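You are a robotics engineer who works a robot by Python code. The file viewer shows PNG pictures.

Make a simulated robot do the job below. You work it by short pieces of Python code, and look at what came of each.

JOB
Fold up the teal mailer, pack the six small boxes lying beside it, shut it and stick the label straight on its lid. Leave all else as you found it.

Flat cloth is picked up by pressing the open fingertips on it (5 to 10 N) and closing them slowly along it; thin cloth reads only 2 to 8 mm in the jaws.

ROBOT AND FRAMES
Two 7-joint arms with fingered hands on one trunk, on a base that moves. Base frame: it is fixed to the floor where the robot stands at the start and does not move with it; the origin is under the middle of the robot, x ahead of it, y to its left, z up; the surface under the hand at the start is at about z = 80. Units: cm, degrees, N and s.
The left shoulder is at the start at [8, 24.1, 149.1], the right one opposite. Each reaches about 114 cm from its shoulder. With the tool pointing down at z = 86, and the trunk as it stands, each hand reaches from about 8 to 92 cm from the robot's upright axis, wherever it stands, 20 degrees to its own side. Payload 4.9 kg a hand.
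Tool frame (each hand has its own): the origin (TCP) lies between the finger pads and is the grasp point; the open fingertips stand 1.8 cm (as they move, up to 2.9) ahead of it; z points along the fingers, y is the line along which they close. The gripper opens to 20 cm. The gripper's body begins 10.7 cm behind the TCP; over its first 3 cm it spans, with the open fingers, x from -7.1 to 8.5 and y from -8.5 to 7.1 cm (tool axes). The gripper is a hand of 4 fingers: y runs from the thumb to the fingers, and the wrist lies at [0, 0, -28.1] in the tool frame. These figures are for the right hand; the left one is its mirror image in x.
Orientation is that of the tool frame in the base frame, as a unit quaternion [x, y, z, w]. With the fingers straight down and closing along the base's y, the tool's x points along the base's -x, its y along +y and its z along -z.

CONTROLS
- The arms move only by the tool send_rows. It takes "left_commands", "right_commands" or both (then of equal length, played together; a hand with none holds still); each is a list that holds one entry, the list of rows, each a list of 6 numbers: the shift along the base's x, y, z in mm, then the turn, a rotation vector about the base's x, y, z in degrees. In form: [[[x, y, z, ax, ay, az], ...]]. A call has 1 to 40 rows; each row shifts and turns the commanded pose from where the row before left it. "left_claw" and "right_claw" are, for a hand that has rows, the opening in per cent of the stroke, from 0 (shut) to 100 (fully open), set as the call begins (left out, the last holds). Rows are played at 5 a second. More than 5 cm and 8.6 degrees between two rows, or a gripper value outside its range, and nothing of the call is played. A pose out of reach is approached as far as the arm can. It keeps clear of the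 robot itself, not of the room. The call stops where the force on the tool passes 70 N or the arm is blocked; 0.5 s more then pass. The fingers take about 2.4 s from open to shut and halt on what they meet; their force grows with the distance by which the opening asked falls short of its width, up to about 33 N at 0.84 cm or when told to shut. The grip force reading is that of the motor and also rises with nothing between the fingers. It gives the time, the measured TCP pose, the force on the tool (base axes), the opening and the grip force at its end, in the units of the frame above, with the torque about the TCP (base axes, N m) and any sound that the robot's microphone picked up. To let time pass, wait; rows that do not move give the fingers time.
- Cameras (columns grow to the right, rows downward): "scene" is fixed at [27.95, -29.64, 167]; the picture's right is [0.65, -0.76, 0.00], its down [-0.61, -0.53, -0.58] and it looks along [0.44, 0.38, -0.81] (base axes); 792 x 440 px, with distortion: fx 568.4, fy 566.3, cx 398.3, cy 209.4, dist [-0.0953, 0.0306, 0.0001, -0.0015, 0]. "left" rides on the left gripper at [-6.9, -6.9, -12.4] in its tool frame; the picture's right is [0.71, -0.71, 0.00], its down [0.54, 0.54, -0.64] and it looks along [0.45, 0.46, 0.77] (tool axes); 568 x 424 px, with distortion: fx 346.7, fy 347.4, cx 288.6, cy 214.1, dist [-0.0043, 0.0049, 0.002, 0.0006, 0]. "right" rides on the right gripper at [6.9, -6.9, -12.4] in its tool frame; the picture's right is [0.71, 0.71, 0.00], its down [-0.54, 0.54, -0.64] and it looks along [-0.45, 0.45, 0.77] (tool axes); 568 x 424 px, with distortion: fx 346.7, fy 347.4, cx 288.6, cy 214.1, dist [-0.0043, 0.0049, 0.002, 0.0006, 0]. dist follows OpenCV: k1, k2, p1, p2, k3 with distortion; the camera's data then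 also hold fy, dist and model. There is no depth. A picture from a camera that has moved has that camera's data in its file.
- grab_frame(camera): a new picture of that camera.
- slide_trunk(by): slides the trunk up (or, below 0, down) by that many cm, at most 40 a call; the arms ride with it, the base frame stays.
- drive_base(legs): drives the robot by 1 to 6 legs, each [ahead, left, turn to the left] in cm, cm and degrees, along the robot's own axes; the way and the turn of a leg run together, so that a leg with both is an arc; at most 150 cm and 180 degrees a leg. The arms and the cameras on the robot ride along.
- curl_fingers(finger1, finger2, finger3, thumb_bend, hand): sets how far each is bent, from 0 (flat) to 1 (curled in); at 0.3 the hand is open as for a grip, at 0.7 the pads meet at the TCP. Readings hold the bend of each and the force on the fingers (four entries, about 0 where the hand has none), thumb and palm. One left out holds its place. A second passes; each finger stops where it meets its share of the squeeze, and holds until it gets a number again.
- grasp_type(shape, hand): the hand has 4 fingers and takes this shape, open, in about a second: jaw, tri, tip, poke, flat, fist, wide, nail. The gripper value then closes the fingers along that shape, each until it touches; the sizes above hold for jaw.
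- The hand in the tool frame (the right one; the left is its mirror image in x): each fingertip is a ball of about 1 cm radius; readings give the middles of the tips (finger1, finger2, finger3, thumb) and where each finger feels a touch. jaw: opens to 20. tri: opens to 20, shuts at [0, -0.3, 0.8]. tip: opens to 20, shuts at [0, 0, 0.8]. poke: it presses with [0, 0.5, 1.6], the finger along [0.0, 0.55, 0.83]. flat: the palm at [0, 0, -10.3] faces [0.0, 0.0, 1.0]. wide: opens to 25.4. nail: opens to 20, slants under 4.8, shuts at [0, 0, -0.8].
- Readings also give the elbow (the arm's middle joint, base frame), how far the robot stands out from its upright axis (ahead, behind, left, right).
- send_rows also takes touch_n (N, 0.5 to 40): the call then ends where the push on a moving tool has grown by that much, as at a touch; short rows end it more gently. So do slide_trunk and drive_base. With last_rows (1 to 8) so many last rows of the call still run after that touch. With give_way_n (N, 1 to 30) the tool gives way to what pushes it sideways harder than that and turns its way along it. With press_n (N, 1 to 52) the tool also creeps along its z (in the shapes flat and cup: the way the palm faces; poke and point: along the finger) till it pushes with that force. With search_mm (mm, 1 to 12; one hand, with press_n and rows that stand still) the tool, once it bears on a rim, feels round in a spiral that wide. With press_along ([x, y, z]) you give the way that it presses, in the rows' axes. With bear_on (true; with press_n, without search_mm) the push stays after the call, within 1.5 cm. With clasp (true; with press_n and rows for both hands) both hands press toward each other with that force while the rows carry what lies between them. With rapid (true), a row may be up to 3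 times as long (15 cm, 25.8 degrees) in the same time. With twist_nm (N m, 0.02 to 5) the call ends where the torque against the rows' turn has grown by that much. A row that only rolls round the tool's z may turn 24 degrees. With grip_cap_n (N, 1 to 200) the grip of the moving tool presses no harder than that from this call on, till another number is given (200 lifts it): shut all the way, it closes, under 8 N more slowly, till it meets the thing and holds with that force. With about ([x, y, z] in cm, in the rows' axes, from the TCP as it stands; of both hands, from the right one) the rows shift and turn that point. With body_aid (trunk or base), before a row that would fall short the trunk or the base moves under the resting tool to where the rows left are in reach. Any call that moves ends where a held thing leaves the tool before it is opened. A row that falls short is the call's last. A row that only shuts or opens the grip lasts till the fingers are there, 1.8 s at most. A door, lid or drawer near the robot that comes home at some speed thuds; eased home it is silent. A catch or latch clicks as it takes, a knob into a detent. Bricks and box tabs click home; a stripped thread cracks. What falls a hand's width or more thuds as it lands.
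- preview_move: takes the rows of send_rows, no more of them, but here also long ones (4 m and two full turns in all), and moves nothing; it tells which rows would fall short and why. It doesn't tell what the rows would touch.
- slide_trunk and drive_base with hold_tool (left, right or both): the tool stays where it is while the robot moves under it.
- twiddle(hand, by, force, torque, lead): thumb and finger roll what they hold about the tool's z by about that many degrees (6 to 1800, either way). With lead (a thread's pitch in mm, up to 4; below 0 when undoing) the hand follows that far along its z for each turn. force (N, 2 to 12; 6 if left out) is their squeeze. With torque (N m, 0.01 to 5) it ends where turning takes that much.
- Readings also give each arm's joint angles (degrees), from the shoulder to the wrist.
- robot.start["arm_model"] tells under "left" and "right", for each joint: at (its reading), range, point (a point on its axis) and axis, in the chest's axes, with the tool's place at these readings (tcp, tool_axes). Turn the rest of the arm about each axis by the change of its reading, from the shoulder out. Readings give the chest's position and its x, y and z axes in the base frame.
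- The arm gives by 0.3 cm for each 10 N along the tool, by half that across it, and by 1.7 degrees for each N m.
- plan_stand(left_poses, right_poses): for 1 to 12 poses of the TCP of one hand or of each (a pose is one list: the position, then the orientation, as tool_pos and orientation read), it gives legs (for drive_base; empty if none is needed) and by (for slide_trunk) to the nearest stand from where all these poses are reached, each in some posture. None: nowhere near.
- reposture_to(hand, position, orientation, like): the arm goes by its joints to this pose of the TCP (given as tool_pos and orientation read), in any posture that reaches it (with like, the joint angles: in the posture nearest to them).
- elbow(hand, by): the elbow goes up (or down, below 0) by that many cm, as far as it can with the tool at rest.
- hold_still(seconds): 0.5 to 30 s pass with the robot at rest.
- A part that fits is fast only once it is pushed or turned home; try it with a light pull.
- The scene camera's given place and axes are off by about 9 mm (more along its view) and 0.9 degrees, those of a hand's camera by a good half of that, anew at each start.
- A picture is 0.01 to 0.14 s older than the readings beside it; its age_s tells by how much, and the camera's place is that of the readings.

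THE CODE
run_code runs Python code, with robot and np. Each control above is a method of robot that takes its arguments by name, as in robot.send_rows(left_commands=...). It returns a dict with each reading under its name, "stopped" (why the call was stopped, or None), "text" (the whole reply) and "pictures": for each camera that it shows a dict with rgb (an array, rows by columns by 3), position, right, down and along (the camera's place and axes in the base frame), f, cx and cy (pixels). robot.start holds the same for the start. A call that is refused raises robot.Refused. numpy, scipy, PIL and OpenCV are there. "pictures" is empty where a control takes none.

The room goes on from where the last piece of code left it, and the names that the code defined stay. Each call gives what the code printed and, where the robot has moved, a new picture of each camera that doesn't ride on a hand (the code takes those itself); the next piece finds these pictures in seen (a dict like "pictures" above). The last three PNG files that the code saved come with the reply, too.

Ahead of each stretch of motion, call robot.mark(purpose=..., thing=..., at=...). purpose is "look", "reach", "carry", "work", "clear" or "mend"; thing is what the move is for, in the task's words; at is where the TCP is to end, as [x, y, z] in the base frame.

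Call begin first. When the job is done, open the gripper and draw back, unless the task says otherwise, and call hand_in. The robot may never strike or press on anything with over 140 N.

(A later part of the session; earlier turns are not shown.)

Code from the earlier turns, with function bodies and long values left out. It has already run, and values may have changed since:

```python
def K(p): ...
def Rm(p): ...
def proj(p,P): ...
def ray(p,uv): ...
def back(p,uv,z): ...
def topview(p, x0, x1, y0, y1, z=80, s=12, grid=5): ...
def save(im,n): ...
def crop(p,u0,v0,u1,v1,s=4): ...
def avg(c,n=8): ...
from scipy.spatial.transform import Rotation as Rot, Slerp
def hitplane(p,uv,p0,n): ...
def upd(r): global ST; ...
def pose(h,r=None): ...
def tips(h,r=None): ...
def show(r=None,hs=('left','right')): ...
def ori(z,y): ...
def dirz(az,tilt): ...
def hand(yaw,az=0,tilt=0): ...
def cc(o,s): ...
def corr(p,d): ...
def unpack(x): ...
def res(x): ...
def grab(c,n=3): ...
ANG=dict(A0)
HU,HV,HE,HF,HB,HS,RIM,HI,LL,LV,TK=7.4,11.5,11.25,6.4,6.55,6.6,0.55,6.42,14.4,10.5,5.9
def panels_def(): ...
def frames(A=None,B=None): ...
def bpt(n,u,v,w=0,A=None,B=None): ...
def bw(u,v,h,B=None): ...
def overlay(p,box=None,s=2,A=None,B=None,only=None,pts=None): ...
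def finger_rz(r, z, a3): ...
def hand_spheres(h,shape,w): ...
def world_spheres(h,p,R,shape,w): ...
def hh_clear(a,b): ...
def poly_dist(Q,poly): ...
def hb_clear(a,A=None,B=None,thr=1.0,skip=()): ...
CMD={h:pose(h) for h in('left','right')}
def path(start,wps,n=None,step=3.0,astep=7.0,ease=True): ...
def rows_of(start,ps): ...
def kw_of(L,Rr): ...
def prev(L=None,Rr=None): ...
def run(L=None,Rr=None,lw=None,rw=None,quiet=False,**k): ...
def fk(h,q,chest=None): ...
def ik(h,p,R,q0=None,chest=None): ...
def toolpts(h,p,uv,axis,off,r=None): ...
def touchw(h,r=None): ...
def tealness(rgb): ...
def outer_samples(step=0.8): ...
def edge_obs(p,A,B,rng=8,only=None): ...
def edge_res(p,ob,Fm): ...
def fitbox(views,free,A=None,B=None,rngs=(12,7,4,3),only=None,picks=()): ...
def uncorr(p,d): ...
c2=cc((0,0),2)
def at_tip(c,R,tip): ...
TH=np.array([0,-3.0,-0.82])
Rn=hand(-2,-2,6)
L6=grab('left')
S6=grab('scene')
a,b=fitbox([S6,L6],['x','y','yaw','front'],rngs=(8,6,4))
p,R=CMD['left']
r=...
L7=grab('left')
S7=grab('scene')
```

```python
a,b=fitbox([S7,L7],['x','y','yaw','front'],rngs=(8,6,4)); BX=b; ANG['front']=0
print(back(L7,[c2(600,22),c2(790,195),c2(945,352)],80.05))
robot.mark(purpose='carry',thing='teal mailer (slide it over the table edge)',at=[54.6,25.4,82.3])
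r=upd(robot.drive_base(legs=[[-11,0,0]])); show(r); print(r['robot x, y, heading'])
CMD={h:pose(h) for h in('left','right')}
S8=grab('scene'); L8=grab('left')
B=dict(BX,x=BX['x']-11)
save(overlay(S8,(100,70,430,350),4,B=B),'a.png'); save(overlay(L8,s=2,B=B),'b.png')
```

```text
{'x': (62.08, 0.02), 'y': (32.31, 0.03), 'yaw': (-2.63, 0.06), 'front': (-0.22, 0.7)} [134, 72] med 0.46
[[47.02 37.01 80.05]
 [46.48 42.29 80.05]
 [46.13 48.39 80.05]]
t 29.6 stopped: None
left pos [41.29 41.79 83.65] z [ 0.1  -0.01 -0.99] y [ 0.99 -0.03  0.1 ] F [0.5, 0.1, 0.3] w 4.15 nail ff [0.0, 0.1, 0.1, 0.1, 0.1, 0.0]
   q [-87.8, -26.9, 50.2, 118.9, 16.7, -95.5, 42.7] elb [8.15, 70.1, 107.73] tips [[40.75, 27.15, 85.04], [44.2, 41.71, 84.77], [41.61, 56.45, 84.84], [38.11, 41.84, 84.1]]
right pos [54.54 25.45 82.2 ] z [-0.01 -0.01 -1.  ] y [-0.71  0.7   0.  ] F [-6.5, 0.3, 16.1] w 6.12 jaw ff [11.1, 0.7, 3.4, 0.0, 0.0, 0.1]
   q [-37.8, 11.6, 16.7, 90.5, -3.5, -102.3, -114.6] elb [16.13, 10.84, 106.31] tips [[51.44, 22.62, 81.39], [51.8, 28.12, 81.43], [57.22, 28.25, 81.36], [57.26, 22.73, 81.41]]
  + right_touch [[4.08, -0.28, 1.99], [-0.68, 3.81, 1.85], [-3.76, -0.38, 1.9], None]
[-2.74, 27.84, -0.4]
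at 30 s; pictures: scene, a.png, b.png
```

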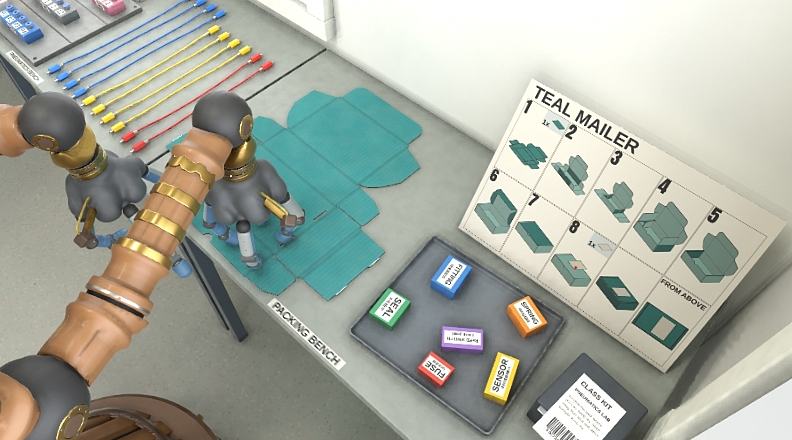

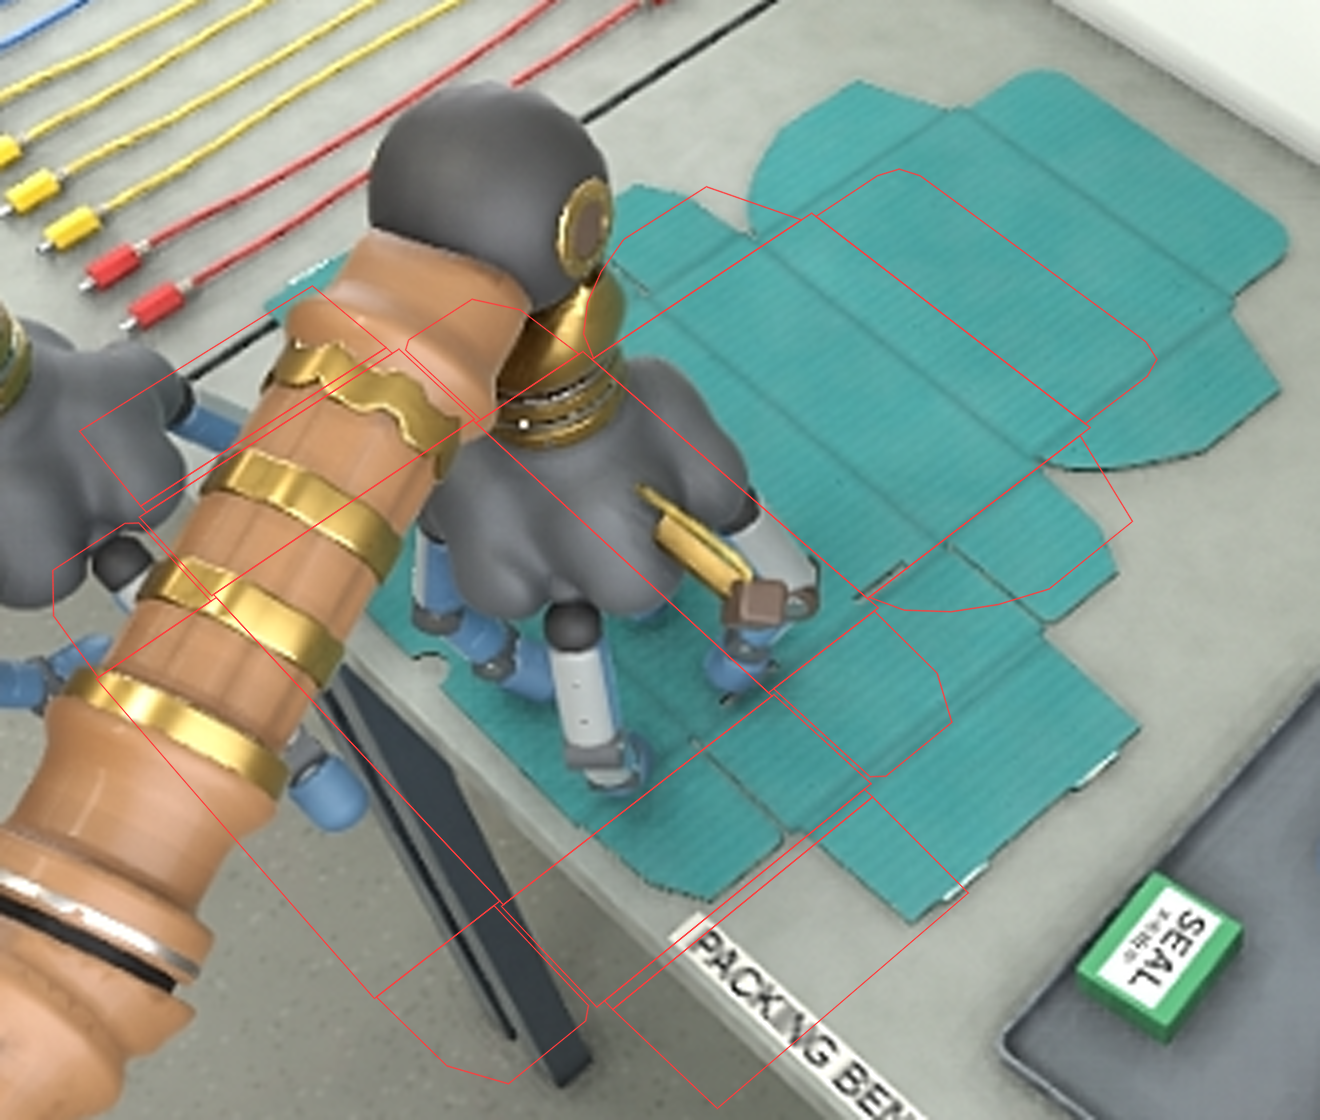

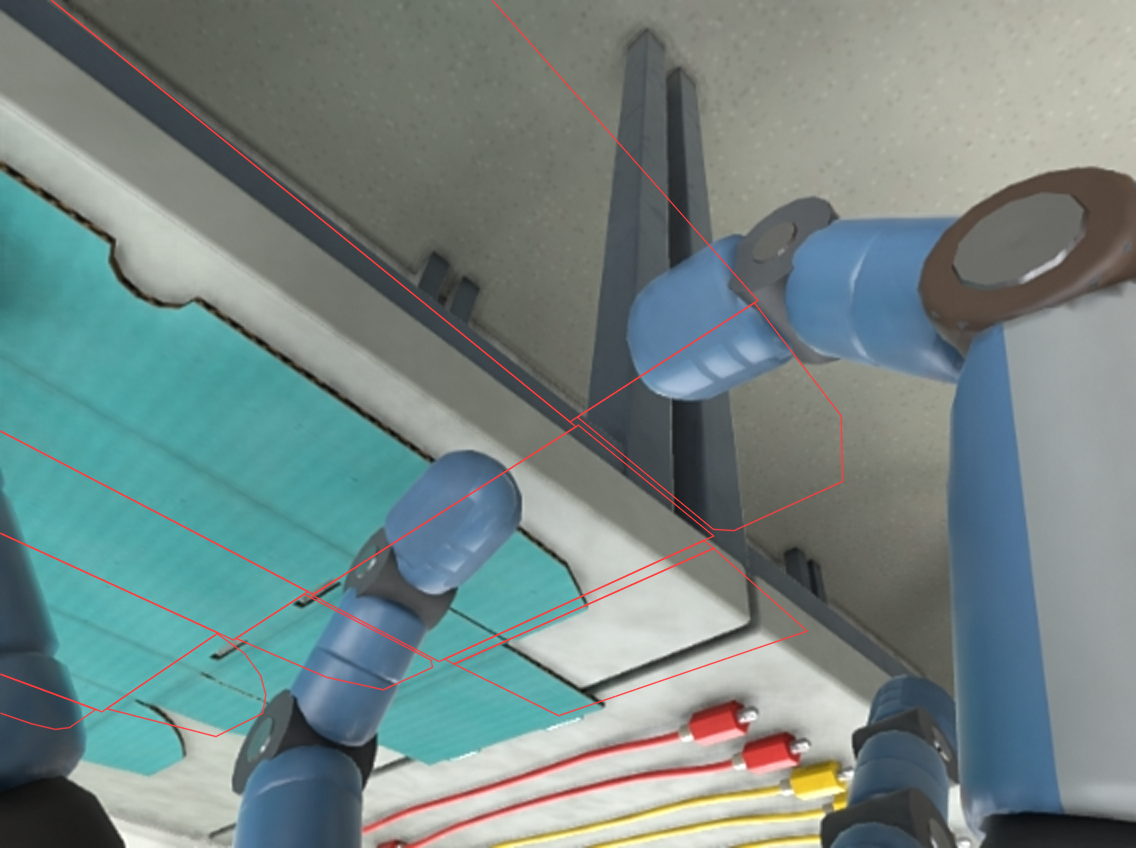

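```python
robot.mark(purpose='mend',thing='teal mailer (slide it over the table edge)',at=[68.3,32.0,83.5])
Rp=path(CMD['right'],[(np.array([55.5,26,84.6]),hand(135)),(np.array([62,29,85.2]),hand(134)),(np.array([68.4,32.0,83.6]),hand(132.4))],n=9)
r=run(Rr=Rp,rw=20)
r=upd(robot.curl_fingers(finger1=0.1,finger2=0.1,finger3=0.1,thumb_bend=0.1,hand='right')); print(r['right_fingertips'])
robot.mark(purpose='reach',thing='front wall of the teal mailer',at=[41.3,41.8,83.6])
r=upd(robot.grasp_type(shape='poke',hand='left')); show(r); print(r['left_fingertips'],r['left_bend'])
S9=grab('scene'); L9=grab('left'); R9=grab('right')
a,b=fitbox([S9,R9],['x','y','yaw'],rngs=(8,6,4)); BX=b
save(crop(S9,20,100,220,300,6),'a.png'); save(overlay(L9,s=2,pts=tips('left')),'b.png')
```

```text
right err [ 0.01 -0.2  -0.01] [ 0.11  0.04 -0.09]
t 31.9 stopped: None
right pos [68.41 31.8  83.59] z [-0.  0. -1.] y [-0.67  0.74  0.  ] F [-0.3, -0.1, -0.2] w 19.94 jaw ff [0.2, 0.1, 0.0, 0.0, 0.0, 0.0]
   q [-32.2, 32.7, 14.6, 61.5, -7.6, -93.2, -113.1] elb [29.07, 17.55, 113.63] tips [[60.28, 24.44, 82.81], [60.97, 39.93, 82.77], [76.47, 39.21, 82.85], [75.71, 23.75, 82.82]]
  + right joints allow a turn about the tool's z of [310.0, -60.0]
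[[13.82, -0.08, -0.88], [-0.03, 13.94, -0.94], [-13.69, 0.02, -0.91], [0.0, -13.92, -1.05]]
t 34.5 stopped: None
left pos [41.43 41.72 83.58] z [ 0.1  -0.01 -0.99] y [ 0.99 -0.03  0.1 ] F [0.0, 0.0, 0.5] w 0.0 poke ff [0.1, 0.0, 0.0, 0.1, 0.1, 0.0]
   q [-87.7, -27.1, 49.9, 119.2, 16.7, -95.5, 43.0] elb [8.12, 70.03, 108.18] tips [[40.91, 38.53, 86.98], [44.05, 41.66, 87.58], [41.17, 44.98, 86.98], [41.92, 41.7, 83.04]]
right pos [68.36 31.79 83.6 ] z [ 0.  0. -1.] y [-0.67  0.74  0.  ] F [-0.7, 0.4, -0.6] w 18.04 fingers ff [0.0, 0.1, 0.0, 0.0, 0.0, 0.0]
   q [-32.2, 32.5, 14.6, 61.8, -7.5, -93.2, -113.1] elb [28.97, 17.22, 113.59] tips [[58.25, 22.59, 84.46], [58.99, 42.06, 84.67], [78.62, 41.17, 84.59], [77.76, 21.51, 84.61]]
[[-3.23, -0.07, -3.4], [-0.01, 3.02, -3.7], [3.23, 0.01, -3.44], [0.0, 0.43, 0.59]] [0.75, 0.76, 0.75, 0.84]
{'x': (62.05, 0.02), 'y': (32.39, 0.03), 'yaw': (-2.48, 0.06)} [141, 51] med 0.28
at 35 s; pictures: scene, a.png, b.png
```

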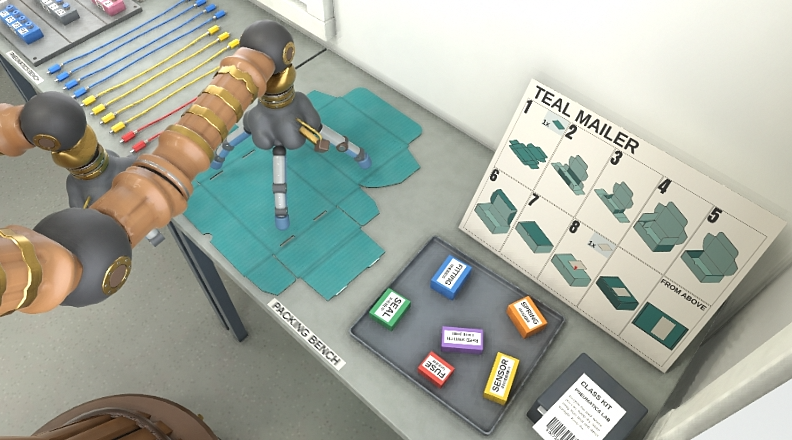

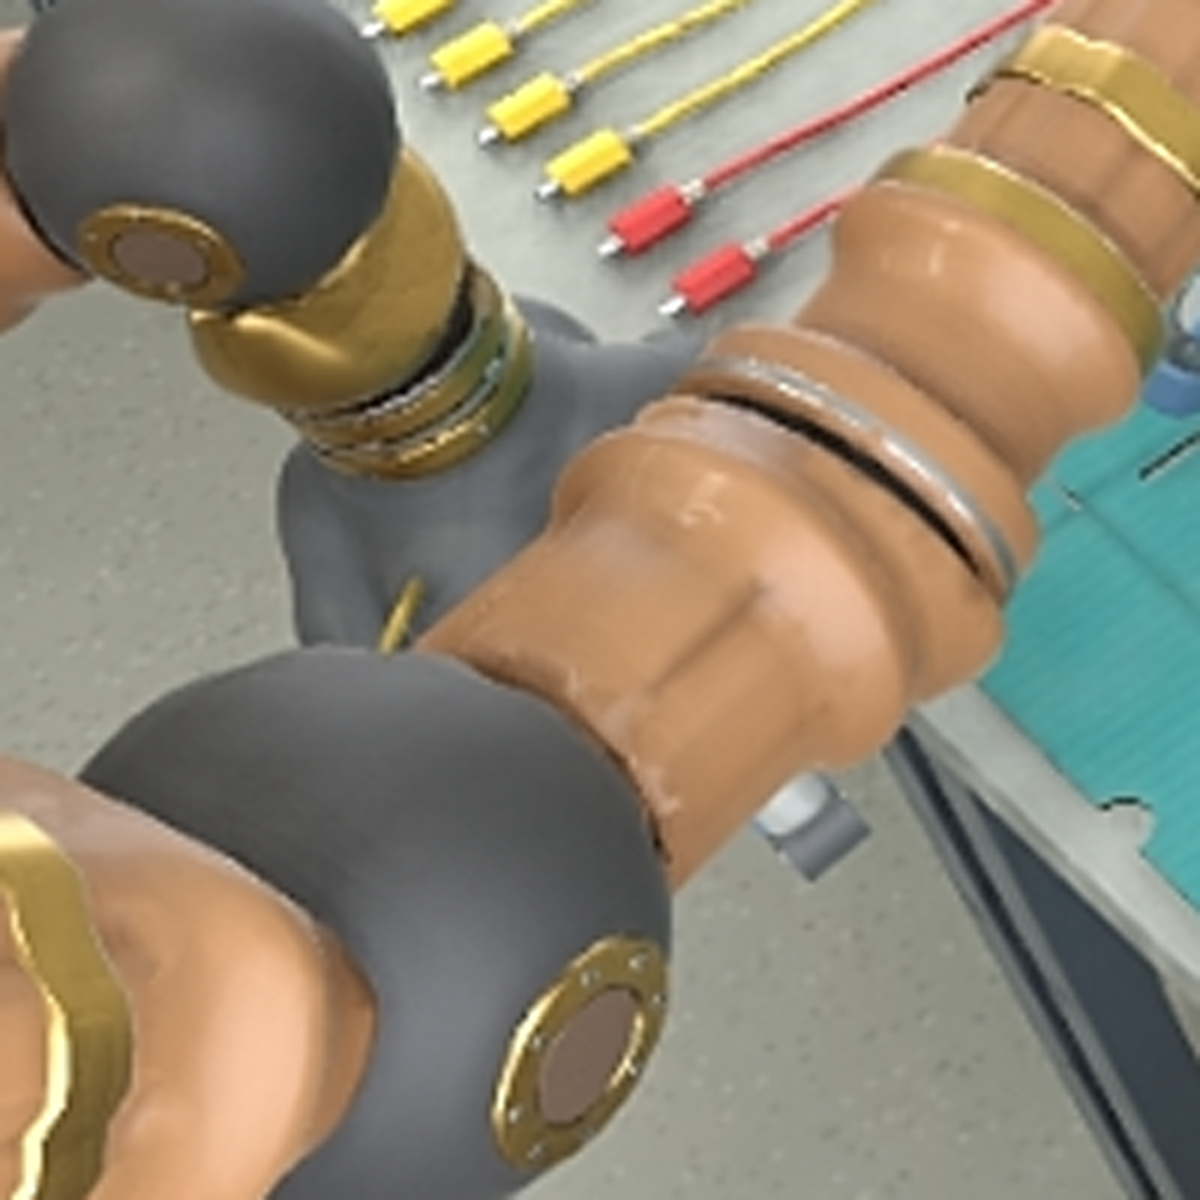

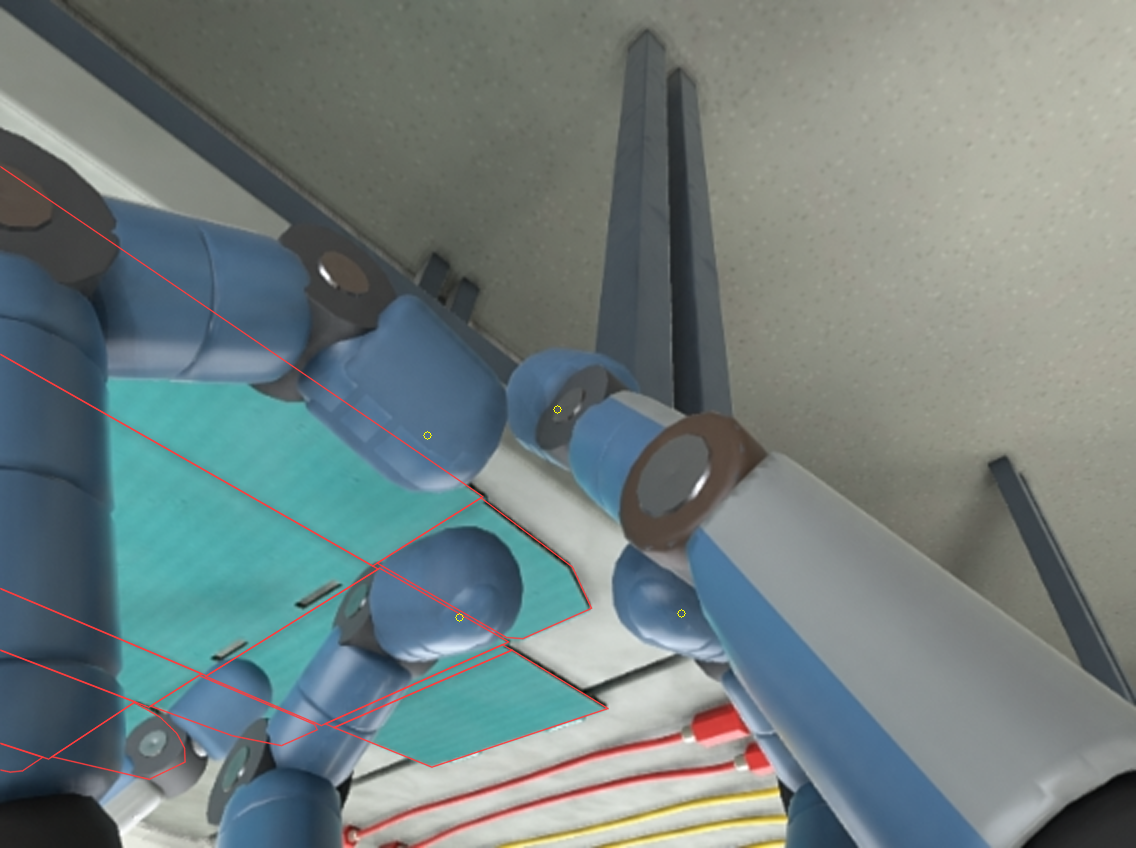

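```python
print(toolpts('left',L9,[c2(15,197),c2(343,273)],[0,1,0],-1.2)); print(toolpts('left',L9,[c2(250,768),c2(357,604),c2(672,476),c2(574,402)],[1,0,0],-1.2))
robot.mark(purpose='reach',thing='teal mailer',at=[68.3,31.9,80.3])
p,R=CMD['right']
r=run(Rr=[(p+[0,0,-d],R) for d in (1.2,2.3,2.9,3.2,3.3)])
print(touchw('right'))
robot.mark(purpose='carry',thing='teal mailer (slide it over the table edge)',at=[57.4,31.9,80.1])
p,R=CMD['right']
ps=[(p,R)]*3+path((p,R),[(p+[-4,0.1,0],Rot.from_euler('z',0.9,degrees=True)*R)],step=1.2)
r=run(Rr=ps,press_n=9,press_along=[0,0,-1])
print(touchw('right'))
S10=grab('scene'); save(overlay(S10,(100,70,430,350),4,B=dict(BX,x=BX['x']-4,yaw=-1.6)),'a.png')
```

```text
[[-8.61 -1.2  -5.34]
 [-5.71 -1.2  -2.88]]
[[-1.2   7.75 -5.54]
 [-1.2   5.11 -2.96]
 [-1.2  -3.2  -5.11]
 [-1.2  -1.33 -1.82]]
right err [ 0.11 -0.16 -0.03] [ 0.26 -0.02 -0.09]
t 36.0 stopped: None
right pos [68.51 31.84 80.27] z [ 0.  0. -1.] y [-0.67  0.74  0.  ] F [0.0, -0.1, 0.6] w 18.27 fingers ff [0.0, 0.0, 0.2, 0.1, 0.2, 0.0]
   q [-32.6, 33.3, 16.4, 56.0, -8.7, -88.0, -113.4] elb [29.35, 17.69, 113.97] tips [[58.12, 22.35, 81.36], [59.16, 42.14, 81.34], [78.79, 41.19, 81.26], [77.88, 21.54, 81.28]]
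  + right joints allow a turn about the tool's z of [310.0, -60.0]
[]
right err [ 0.36 -0.15 -0.2 ] [-0.13  0.32  0.13]
t 38.1 stopped: None
right pos [64.76 31.95 80.1 ] z [-0.01 -0.   -1.  ] y [-0.69  0.73  0.  ] F [2.0, -0.2, 10.2] w 18.08 fingers ff [5.9, 0.8, 3.4, 0.1, 0.7, 0.0]
   q [-35.1, 27.9, 15.7, 64.5, -7.3, -91.5, -112.7] elb [25.8, 17.02, 111.38] tips [[54.86, 22.48, 81.11], [55.0, 41.95, 81.18], [74.98, 41.43, 81.0], [74.38, 21.74, 81.1]]
  + right_touch [[13.74, -0.1, -0.11], [0.1, 13.97, -0.05], [-13.87, -0.08, -0.17], [-0.02, -13.99, -0.18]]
  + right joints allow a turn about the tool's z of [300.0, -70.0]
[[54.85, 22.43, 80.29], [55.08, 42.03, 80.18], [74.89, 41.43, 80.19], [74.39, 21.8, 80.25]]
at 38 s; pictures: scene, a.png
```

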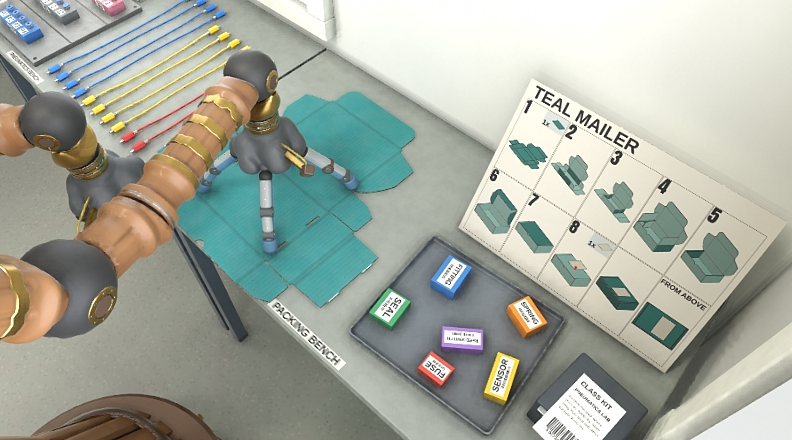

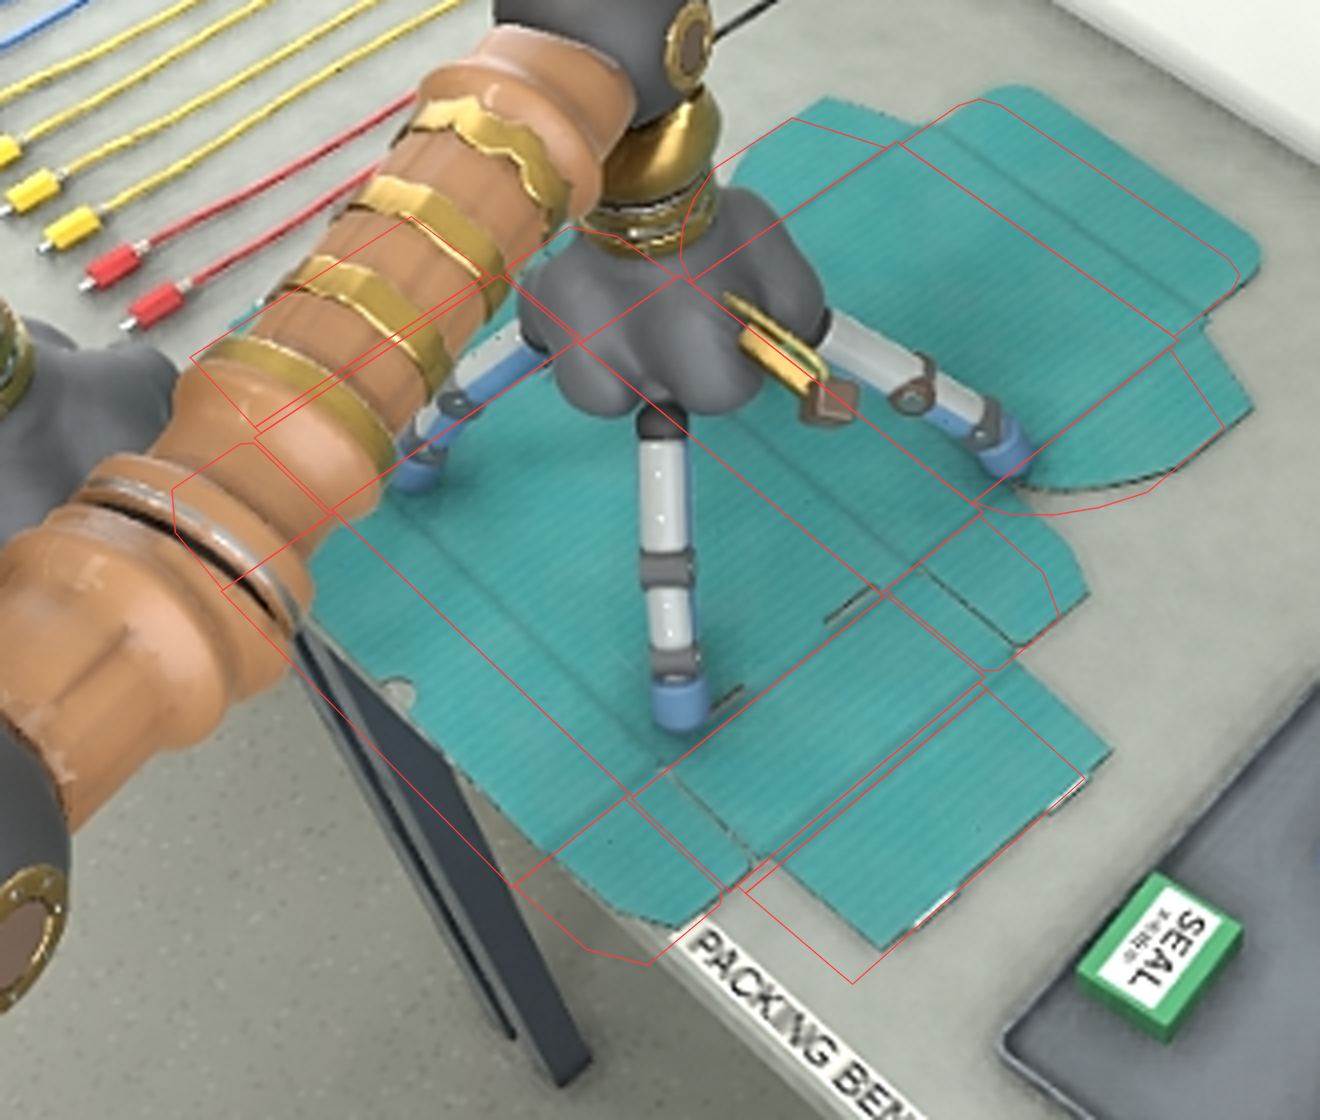

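```python
a,b=fitbox([S10],['x','y','yaw'],B=dict(BX,x=BX['x']-1.7,yaw=-1.8),rngs=(8,6,4)); BX=b
p,R=CMD['right']
ps=path((p,R),[(p+[-4,0.1,0],Rot.from_euler('z',0.9,degrees=True)*R)],step=1.2)
r=run(Rr=ps,press_n=9,press_along=[0,0,-1])
print(touchw('right'))
S10=grab('scene'); save(overlay(S10,(100,70,430,350),4,B=dict(BX,x=BX['x']-4,yaw=BX['yaw']+.9)),'a.png')
```

```text
{'x': (60.22, 0.03), 'y': (32.52, 0.04), 'yaw': (-2.28, 0.11)} [141] med 0.19
right err [-0.1   0.07  0.04] [ 0.15 -0.06 -0.39]
t 39.6 stopped: None
right pos [60.66 32.12 80.14] z [-0.  0. -1.] y [-0.69  0.72  0.  ] F [4.1, 0.4, 9.0] w 18.27 fingers ff [5.7, 0.9, 2.7, 0.1, 0.0, 0.0]
   q [-37.5, 22.3, 15.0, 72.8, -5.5, -94.4, -111.1] elb [22.3, 15.74, 109.22] tips [[50.73, 22.51, 81.05], [50.81, 42.03, 81.24], [70.8, 41.69, 81.08], [70.51, 21.82, 81.32]]
  + right_touch [[13.81, 0.0, -0.1], [0.21, 13.92, -0.11], [-13.89, -0.1, -0.16], None]
  + right joints allow a turn about the tool's z of [310.0, -70.0]
[[50.72, 22.54, 80.28], [50.85, 42.0, 80.3], [70.73, 41.69, 80.26], None]
at 40 s; pictures: scene, a.png
```

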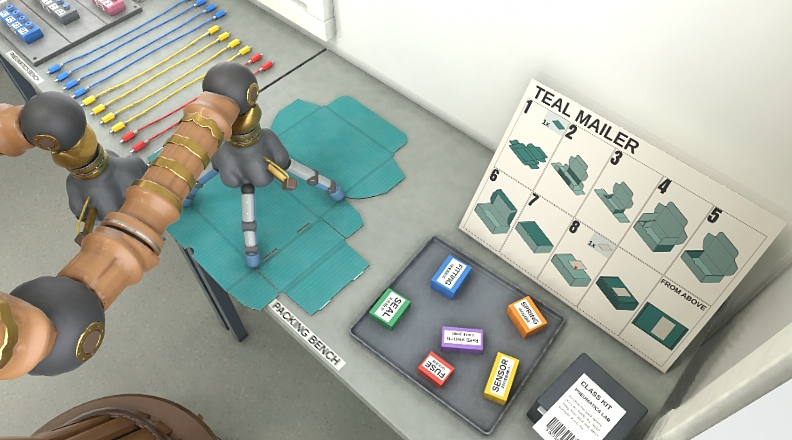

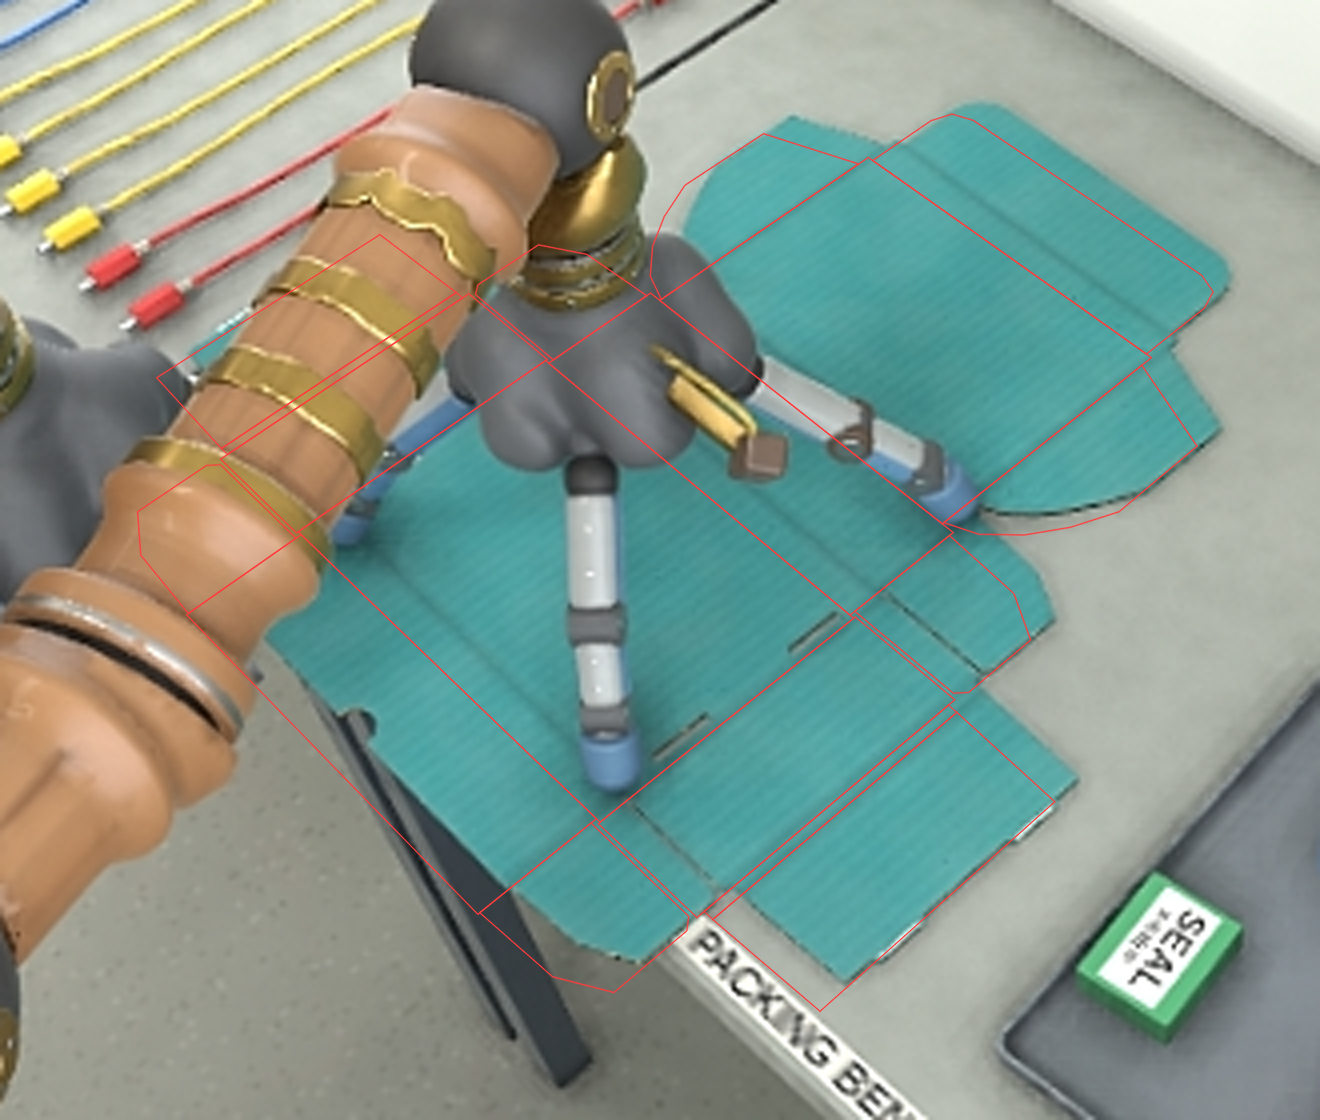

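```python
a,b=fitbox([S10],['x','y','yaw'],B=dict(BX,x=BX['x']-2.1),rngs=(8,6,4)); BX=b; BX['z']=80.15
TZ=80.05
V2=lambda *a:[np.array(x,float) for x in a]
def POKE(i,w): return V2((5.2,-11.3),(3.2,-5.1),(1.33,-1.82),(-0.43,0.6)) if i==3 else V2((5.2,-11.3),(8.8,-5.4),(5.7,-2.9),(3.2,-3.45))
def SPLAY(i,w): return V2((5.2,-11.3),(9.9,-6.1),(12.4,-3.1),(13.85,-0.95))
PT=np.array([0,0.43,0.6])
def poke(c,R): return at_tip(c,R,PT)
def bh(yaw,az=0,tilt=0): return hand(yaw+BX['yaw'],az+BX['yaw'],tilt)
def ws(h,ps,shape,w=0): return world_spheres(h,ps[0],ps[1],shape,w)
def fwall(th,s,v,off=1.05): return bpt('front',-HU-s,v,-off,A=dict(ANG,front=th))
p,R=CMD['right']; tgt=bw(4.9,0,0.1); Rh=bh(135)
Rp=[(p+[0.2,0,0.6],R),(p+[1.3,0.1,0.9],Rh),(tgt+[0,0,0.6],Rh),(tgt+[0,0,0.1],Rh),(tgt,Rh)]
Rk=bh(0,0,50); vv=3.2
Lp=path(CMD['left'],[poke([39.5,39,82.0],bh(0,0,28)),poke(fwall(0,8.3,vv,1.7),Rk),poke(fwall(0,5.6,vv,1.55),Rk)],step=1.8)
print(len(Lp),fwall(0,5.6,vv,1.55),bpt('front',-13.8,vv))
for q in Lp: print(q[0],hb_clear(ws('left',q,POKE)),hh_clear(ws('left',q,POKE),ws('right',Rp[-1],SPLAY)))
arc=[]
for th in (4,14,26,38,50,62,74,86,96,103,105):
    q=poke(fwall(th,np.interp(th,[0,40,105],[5.5,4.9,4.9]),vv),bh(0,0,np.interp(th,[0,105],[50,42]))); arc.append(q)
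    print(th,hb_clear(ws('left',q,POKE),A=dict(ANG,front=th)),hh_clear(ws('left',q,POKE),ws('right',Rp[-1],SPLAY)),hb_clear(ws('right',Rp[-1],SPLAY),A=dict(ANG,front=th),thr=0.5).get('front:f1.2'))
prev(Lp+arc,Rp)
```

```text
{'x': (58.0, 0.03), 'y': (32.59, 0.04), 'yaw': (-1.91, 0.1)} [147] med 0.24
10 [45.11 36.23 78.6 ] [44.31 36.25 80.15]
[40.56 41.35 83.6 ] {} (np.float64(6.42), 'f2.0', 'f2.0')
[39.58 40.56 83.31] {} (np.float64(8.13), 'f2.0', 'f2.0')
[39.02 39.78 82.86] {} (np.float64(9.51), 'f2.0', 'f2.0')
[38.84 39.01 82.32] {} (np.float64(10.59), 'f2.0', 'f2.0')
[39.18 38.1  81.27] {} (np.float64(10.88), 'f2.1', 'f2.1')
[40.01 37.15 79.8 ] {} (np.float64(10.7), 'f2.1', 'f2.1')
[41.1  36.48 78.69] {} (np.float64(10.4), 'f2.1', 'f2.1')
[42.31 36.3  78.51] {'front:f4.2': 0.99} (np.float64(9.68), 'f2.1', 'f2.1')
[43.64 36.26 78.57] {'front:f4.2': 0.5} (np.float64(8.54), 'f2.1', 'f2.1')
[44.38 36.25 78.66] {'front:f1.1': 0.96, 'front:f3.1': 0.96, 'front:f4.2': 0.42} (np.float64(7.93), 'f2.1', 'f2.1')
4 {'front:f1.1': 0.99, 'front:f3.1': 0.99, 'front:f4.2': -0.08} (np.float64(7.99), 'f2.1', 'f2.1') None
14 {'front:f1.1': 0.98, 'front:f3.1': 0.98, 'front:f4.2': -0.08} (np.float64(8.0), 'f2.1', 'f2.1') None
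26 {'front:f4.2': -0.08, 'table:f4.2': 0.35} (np.float64(7.87), 'f2.1', 'f2.0') None
38 {'front:f4.2': -0.08} (np.float64(7.48), 'f2.1', 'f2.0') None
50 {'front:f4.2': -0.08} (np.float64(6.92), 'f2.0', 'body') None
62 {'front:f4.2': -0.08} (np.float64(6.09), 'f2.0', 'body') None
74 {'front:f4.2': -0.08} (np.float64(5.19), 'f2.0', 'body') None
86 {'front:f4.2': -0.08} (np.float64(4.21), 'f2.0', 'body') None
96 {'front:f4.2': -0.08} (np.float64(3.36), 'f2.0', 'body') None
103 {'front:f4.2': -0.08} (np.float64(2.76), 'f2.0', 'body') None
105 {'front:f4.2': -0.08} (np.float64(2.59), 'f2.0', 'body') None
every row is in reach
left fingertips at the last pose, as now bent (base frame): [[47.6, 32.6, 88.1], [50.3, 36.0, 90.3], [47.8, 39.4, 88.1], [50.9, 35.9, 84.6]]
right fingertips at the last pose, as now bent (base frame): [[52.6, 23.0, 80.5], [52.9, 42.5, 80.6], [72.8, 41.9, 80.8], [72.4, 22.1, 80.9]]
at 40 s; pictures: scene
```

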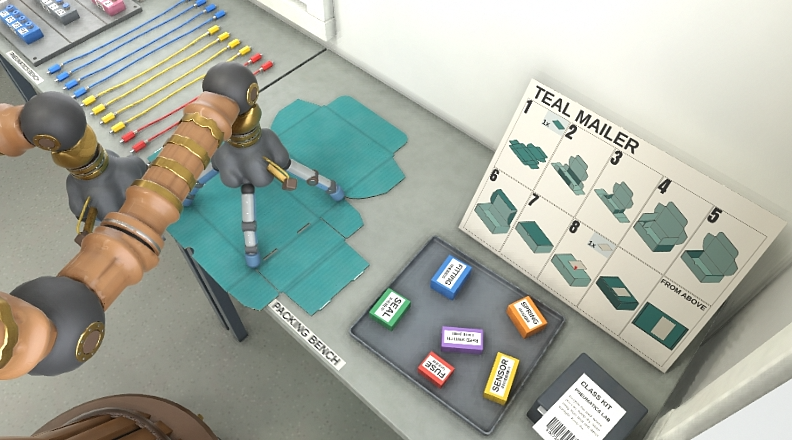

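```python
robot.mark(purpose='reach',thing='front wall of the teal mailer',at=Lp[-1][0].round(1).tolist())
r=run(Lp,Rp)
robot.mark(purpose='work',thing='base of the teal mailer (hold down)',at=Rp[-1][0].round(1).tolist())
r=run(Rr=[CMD['right']]*2,press_n=8,bear_on=True,press_along=[0,0,-1])
robot.mark(purpose='work',thing='front wall of the teal mailer',at=arc[4][0].round(1).tolist())
r=run(L=arc[:5]); print(touchw('left'))
S11=grab('scene'); L11=grab('left')
save(overlay(S11,(100,70,430,350),4,A=dict(ANG,front=50)),'a.png'); save(overlay(L11,s=2,A=dict(ANG,front=50)),'b.png')
```

```text
left err [-4.33  4.33  4.53] [ 1.25 35.36  0.43]
right err [-1.44 -0.05  0.24] [ 0.04 -0.11  0.49]
t 40.6 stopped: stopped in row 4 (right hand): the held thing left the tool; the commanded pose is now the measured one
left pos [40.05 40.58 83.19] z [ 0.25 -0.   -0.97] y [ 0.97 -0.03  0.25] F [-0.2, 0.3, 1.0] w 0.0 poke ff [0.1, 0.0, 0.0, 0.1, 0.0, 0.0]
   q [-84.7, -31.3, 39.2, 122.8, 7.7, -88.0, 50.4] elb [6.27, 72.78, 109.43] tips [[39.03, 37.12, 86.97], [42.41, 40.48, 87.77], [39.26, 44.04, 86.91], [40.27, 40.54, 82.37]]
right pos [61.46 32.38 80.39] z [ 0.  0. -1.] y [-0.69  0.72 -0.  ] F [0.3, 0.2, -0.2] w 18.32 fingers ff [0.0, 0.0, 0.0, 0.1, 0.1, 0.0]
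   q [-36.9, 23.4, 14.6, 71.8, -5.8, -94.2, -110.9] elb [23.19, 15.79, 109.64] tips [[51.45, 23.02, 81.29], [51.63, 42.23, 81.3], [71.44, 41.86, 81.33], [71.24, 22.02, 81.63]]
  + left joints allow a turn about the tool's z of [240.0, -150.0]
  + right joints allow a turn about the tool's z of [290.0, -70.0]
  + stopped in row 4 (right hand) the held thing left the tool; the commanded pose is now the measured one
right err [ 0.2  -0.04 -0.19] [-0.04  0.11  0.  ]
t 41.3 stopped: None
right pos [61.66 32.34 80.2 ] z [ 0.  0. -1.] y [-0.69  0.72  0.  ] F [0.5, -0.2, 6.4] w 18.35 fingers ff [3.3, 0.9, 2.1, 0.0, 0.1, 0.0]
   q [-36.7, 23.6, 14.6, 71.0, -5.7, -93.8, -111.0] elb [22.95, 15.61, 109.87] tips [[51.65, 22.98, 81.13], [51.83, 42.16, 81.17], [71.64, 41.83, 81.11], [71.44, 21.98, 81.43]]
  + left_mean force [0.2, 0.26, 0.09]
  + right_mean force [0.27, 0.21, 3.13]
  + right_still pressing with 8
  + right_touch [[13.65, 0.1, -0.09], [0.23, 13.91, -0.1], [-13.82, -0.04, -0.06], None]
  + right joints allow a turn about the tool's z of [290.0, -70.0]
Traceback (most recent call last):
  File "code24", line 7, in <module>
    r=run(L=arc[:5]); print(touchw('left'))
  File "code9", line 127, in run
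    r=upd(robot.send_rows(**kw,**k))
          ~~~~~~~~~~~~~~~^^^^^^^^^^
Refused: row 1 steps farther than a row can; nothing moved
at 41 s; pictures: scene
```

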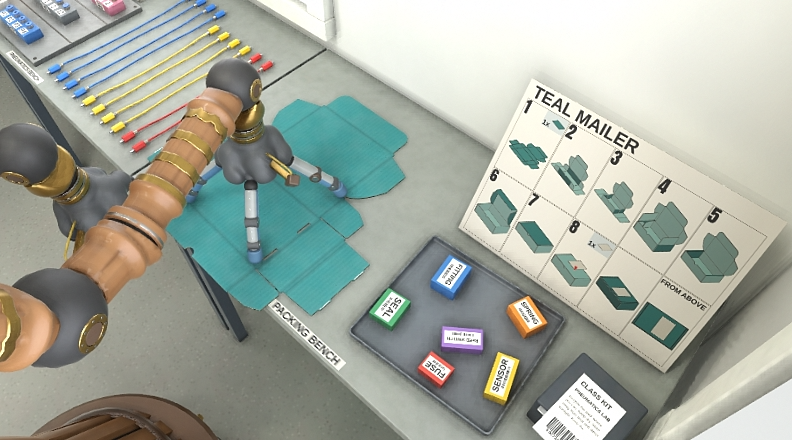

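```python
class Stop(Exception): pass
def go(*a,**k):
    r=run(*a,**k)
    if r['stopped']: raise Stop(r['stopped'])
    return r
S11=grab('scene'); a,b=fitbox([S11],['x','y','yaw'],rngs=(8,6,4)); BX=b
p,R=CMD['right']; tgt=bw(5.1,0,0.1); Rh=bh(135)
Rp=[(p+[0.1,0,0.5],R),((p+tgt)/2+[0,0,0.7],Rh),(tgt+[0,0,0.5],Rh),(tgt+[0,0,0.1],Rh),(tgt,Rh)]
Lp=path(CMD['left'],[poke([39.7,39,81.5],bh(0,0,30)),poke(fwall(0,8.3,vv,1.7),Rk),poke(fwall(0,5.6,vv,1.55),Rk)],step=1.8)
arc=[poke(fwall(th,np.interp(th,[0,40,105],[5.5,4.9,4.9]),vv),bh(0,0,np.interp(th,[0,105],[50,42]))) for th in (4,14,26,38,50,62,74,86,96,103,105)]
robot.mark(purpose='reach',thing='front wall of the teal mailer',at=Lp[-1][0].round(1).tolist())
try: r=go(Lp,Rp)
except Stop as e:
    print(e)
else:
    robot.mark(purpose='work',thing='base of the teal mailer (hold down)',at=Rp[-1][0].round(1).tolist())
    r=go(Rr=[CMD['right']]*2,press_n=8,bear_on=True,press_along=[0,0,-1])
    robot.mark(purpose='work',thing='front wall of the teal mailer',at=arc[4][0].round(1).tolist())
    r=go(L=arc[:5]); print(touchw('left'))
S11=grab('scene'); L11=grab('left')
save(overlay(S11,(100,70,430,350),4,A=dict(ANG,front=50)),'a.png'); save(overlay(L11,s=2,A=dict(ANG,front=50)),'b.png')
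```

```text
{'x': (57.98, 0.03), 'y': (32.6, 0.04), 'yaw': (-1.87, 0.1)} [141] med 0.2
left err [-5.03  3.51  4.01] [ 1.33 27.47  0.39]
right err [-1.   -0.12  0.33] [0.06 0.15 0.56]
t 42.3 stopped: stopped in row 4 (right hand): the held thing left the tool; the commanded pose is now the measured one
left pos [39.32 39.76 82.67] z [ 0.38 -0.   -0.92] y [ 0.92 -0.03  0.38] F [-0.4, 0.2, 0.2] w 0.0 poke ff [0.0, 0.0, 0.1, 0.1, 0.0, 0.0]
   q [-83.7, -34.2, 31.6, 123.7, -2.0, -81.4, 57.3] elb [5.18, 74.47, 110.37] tips [[37.78, 36.3, 86.27], [41.03, 39.65, 87.53], [38.03, 43.22, 86.25], [39.65, 39.72, 81.89]]
right pos [62.08 32.31 80.48] z [-0.  0. -1.] y [-0.69  0.72  0.  ] F [-0.5, -0.1, 0.2] w 18.35 fingers ff [0.0, 0.1, 0.0, 0.1, 0.0, 0.0]
   q [-36.2, 24.3, 14.4, 70.3, -5.9, -93.8, -111.2] elb [23.35, 16.0, 110.11] tips [[52.09, 22.93, 81.43], [52.28, 41.96, 81.41], [72.05, 41.81, 81.37], [71.88, 21.96, 81.67]]
  + left joints allow a turn about the tool's z of [240.0, -160.0]
  + right joints allow a turn about the tool's z of [300.0, -70.0]
  + stopped in row 4 (right hand) the held thing left the tool; the commanded pose is now the measured one
stopped in row 4 (right hand): the held thing left the tool; the commanded pose is now the measured one
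at 42 s; pictures: scene, a.png, b.png
```

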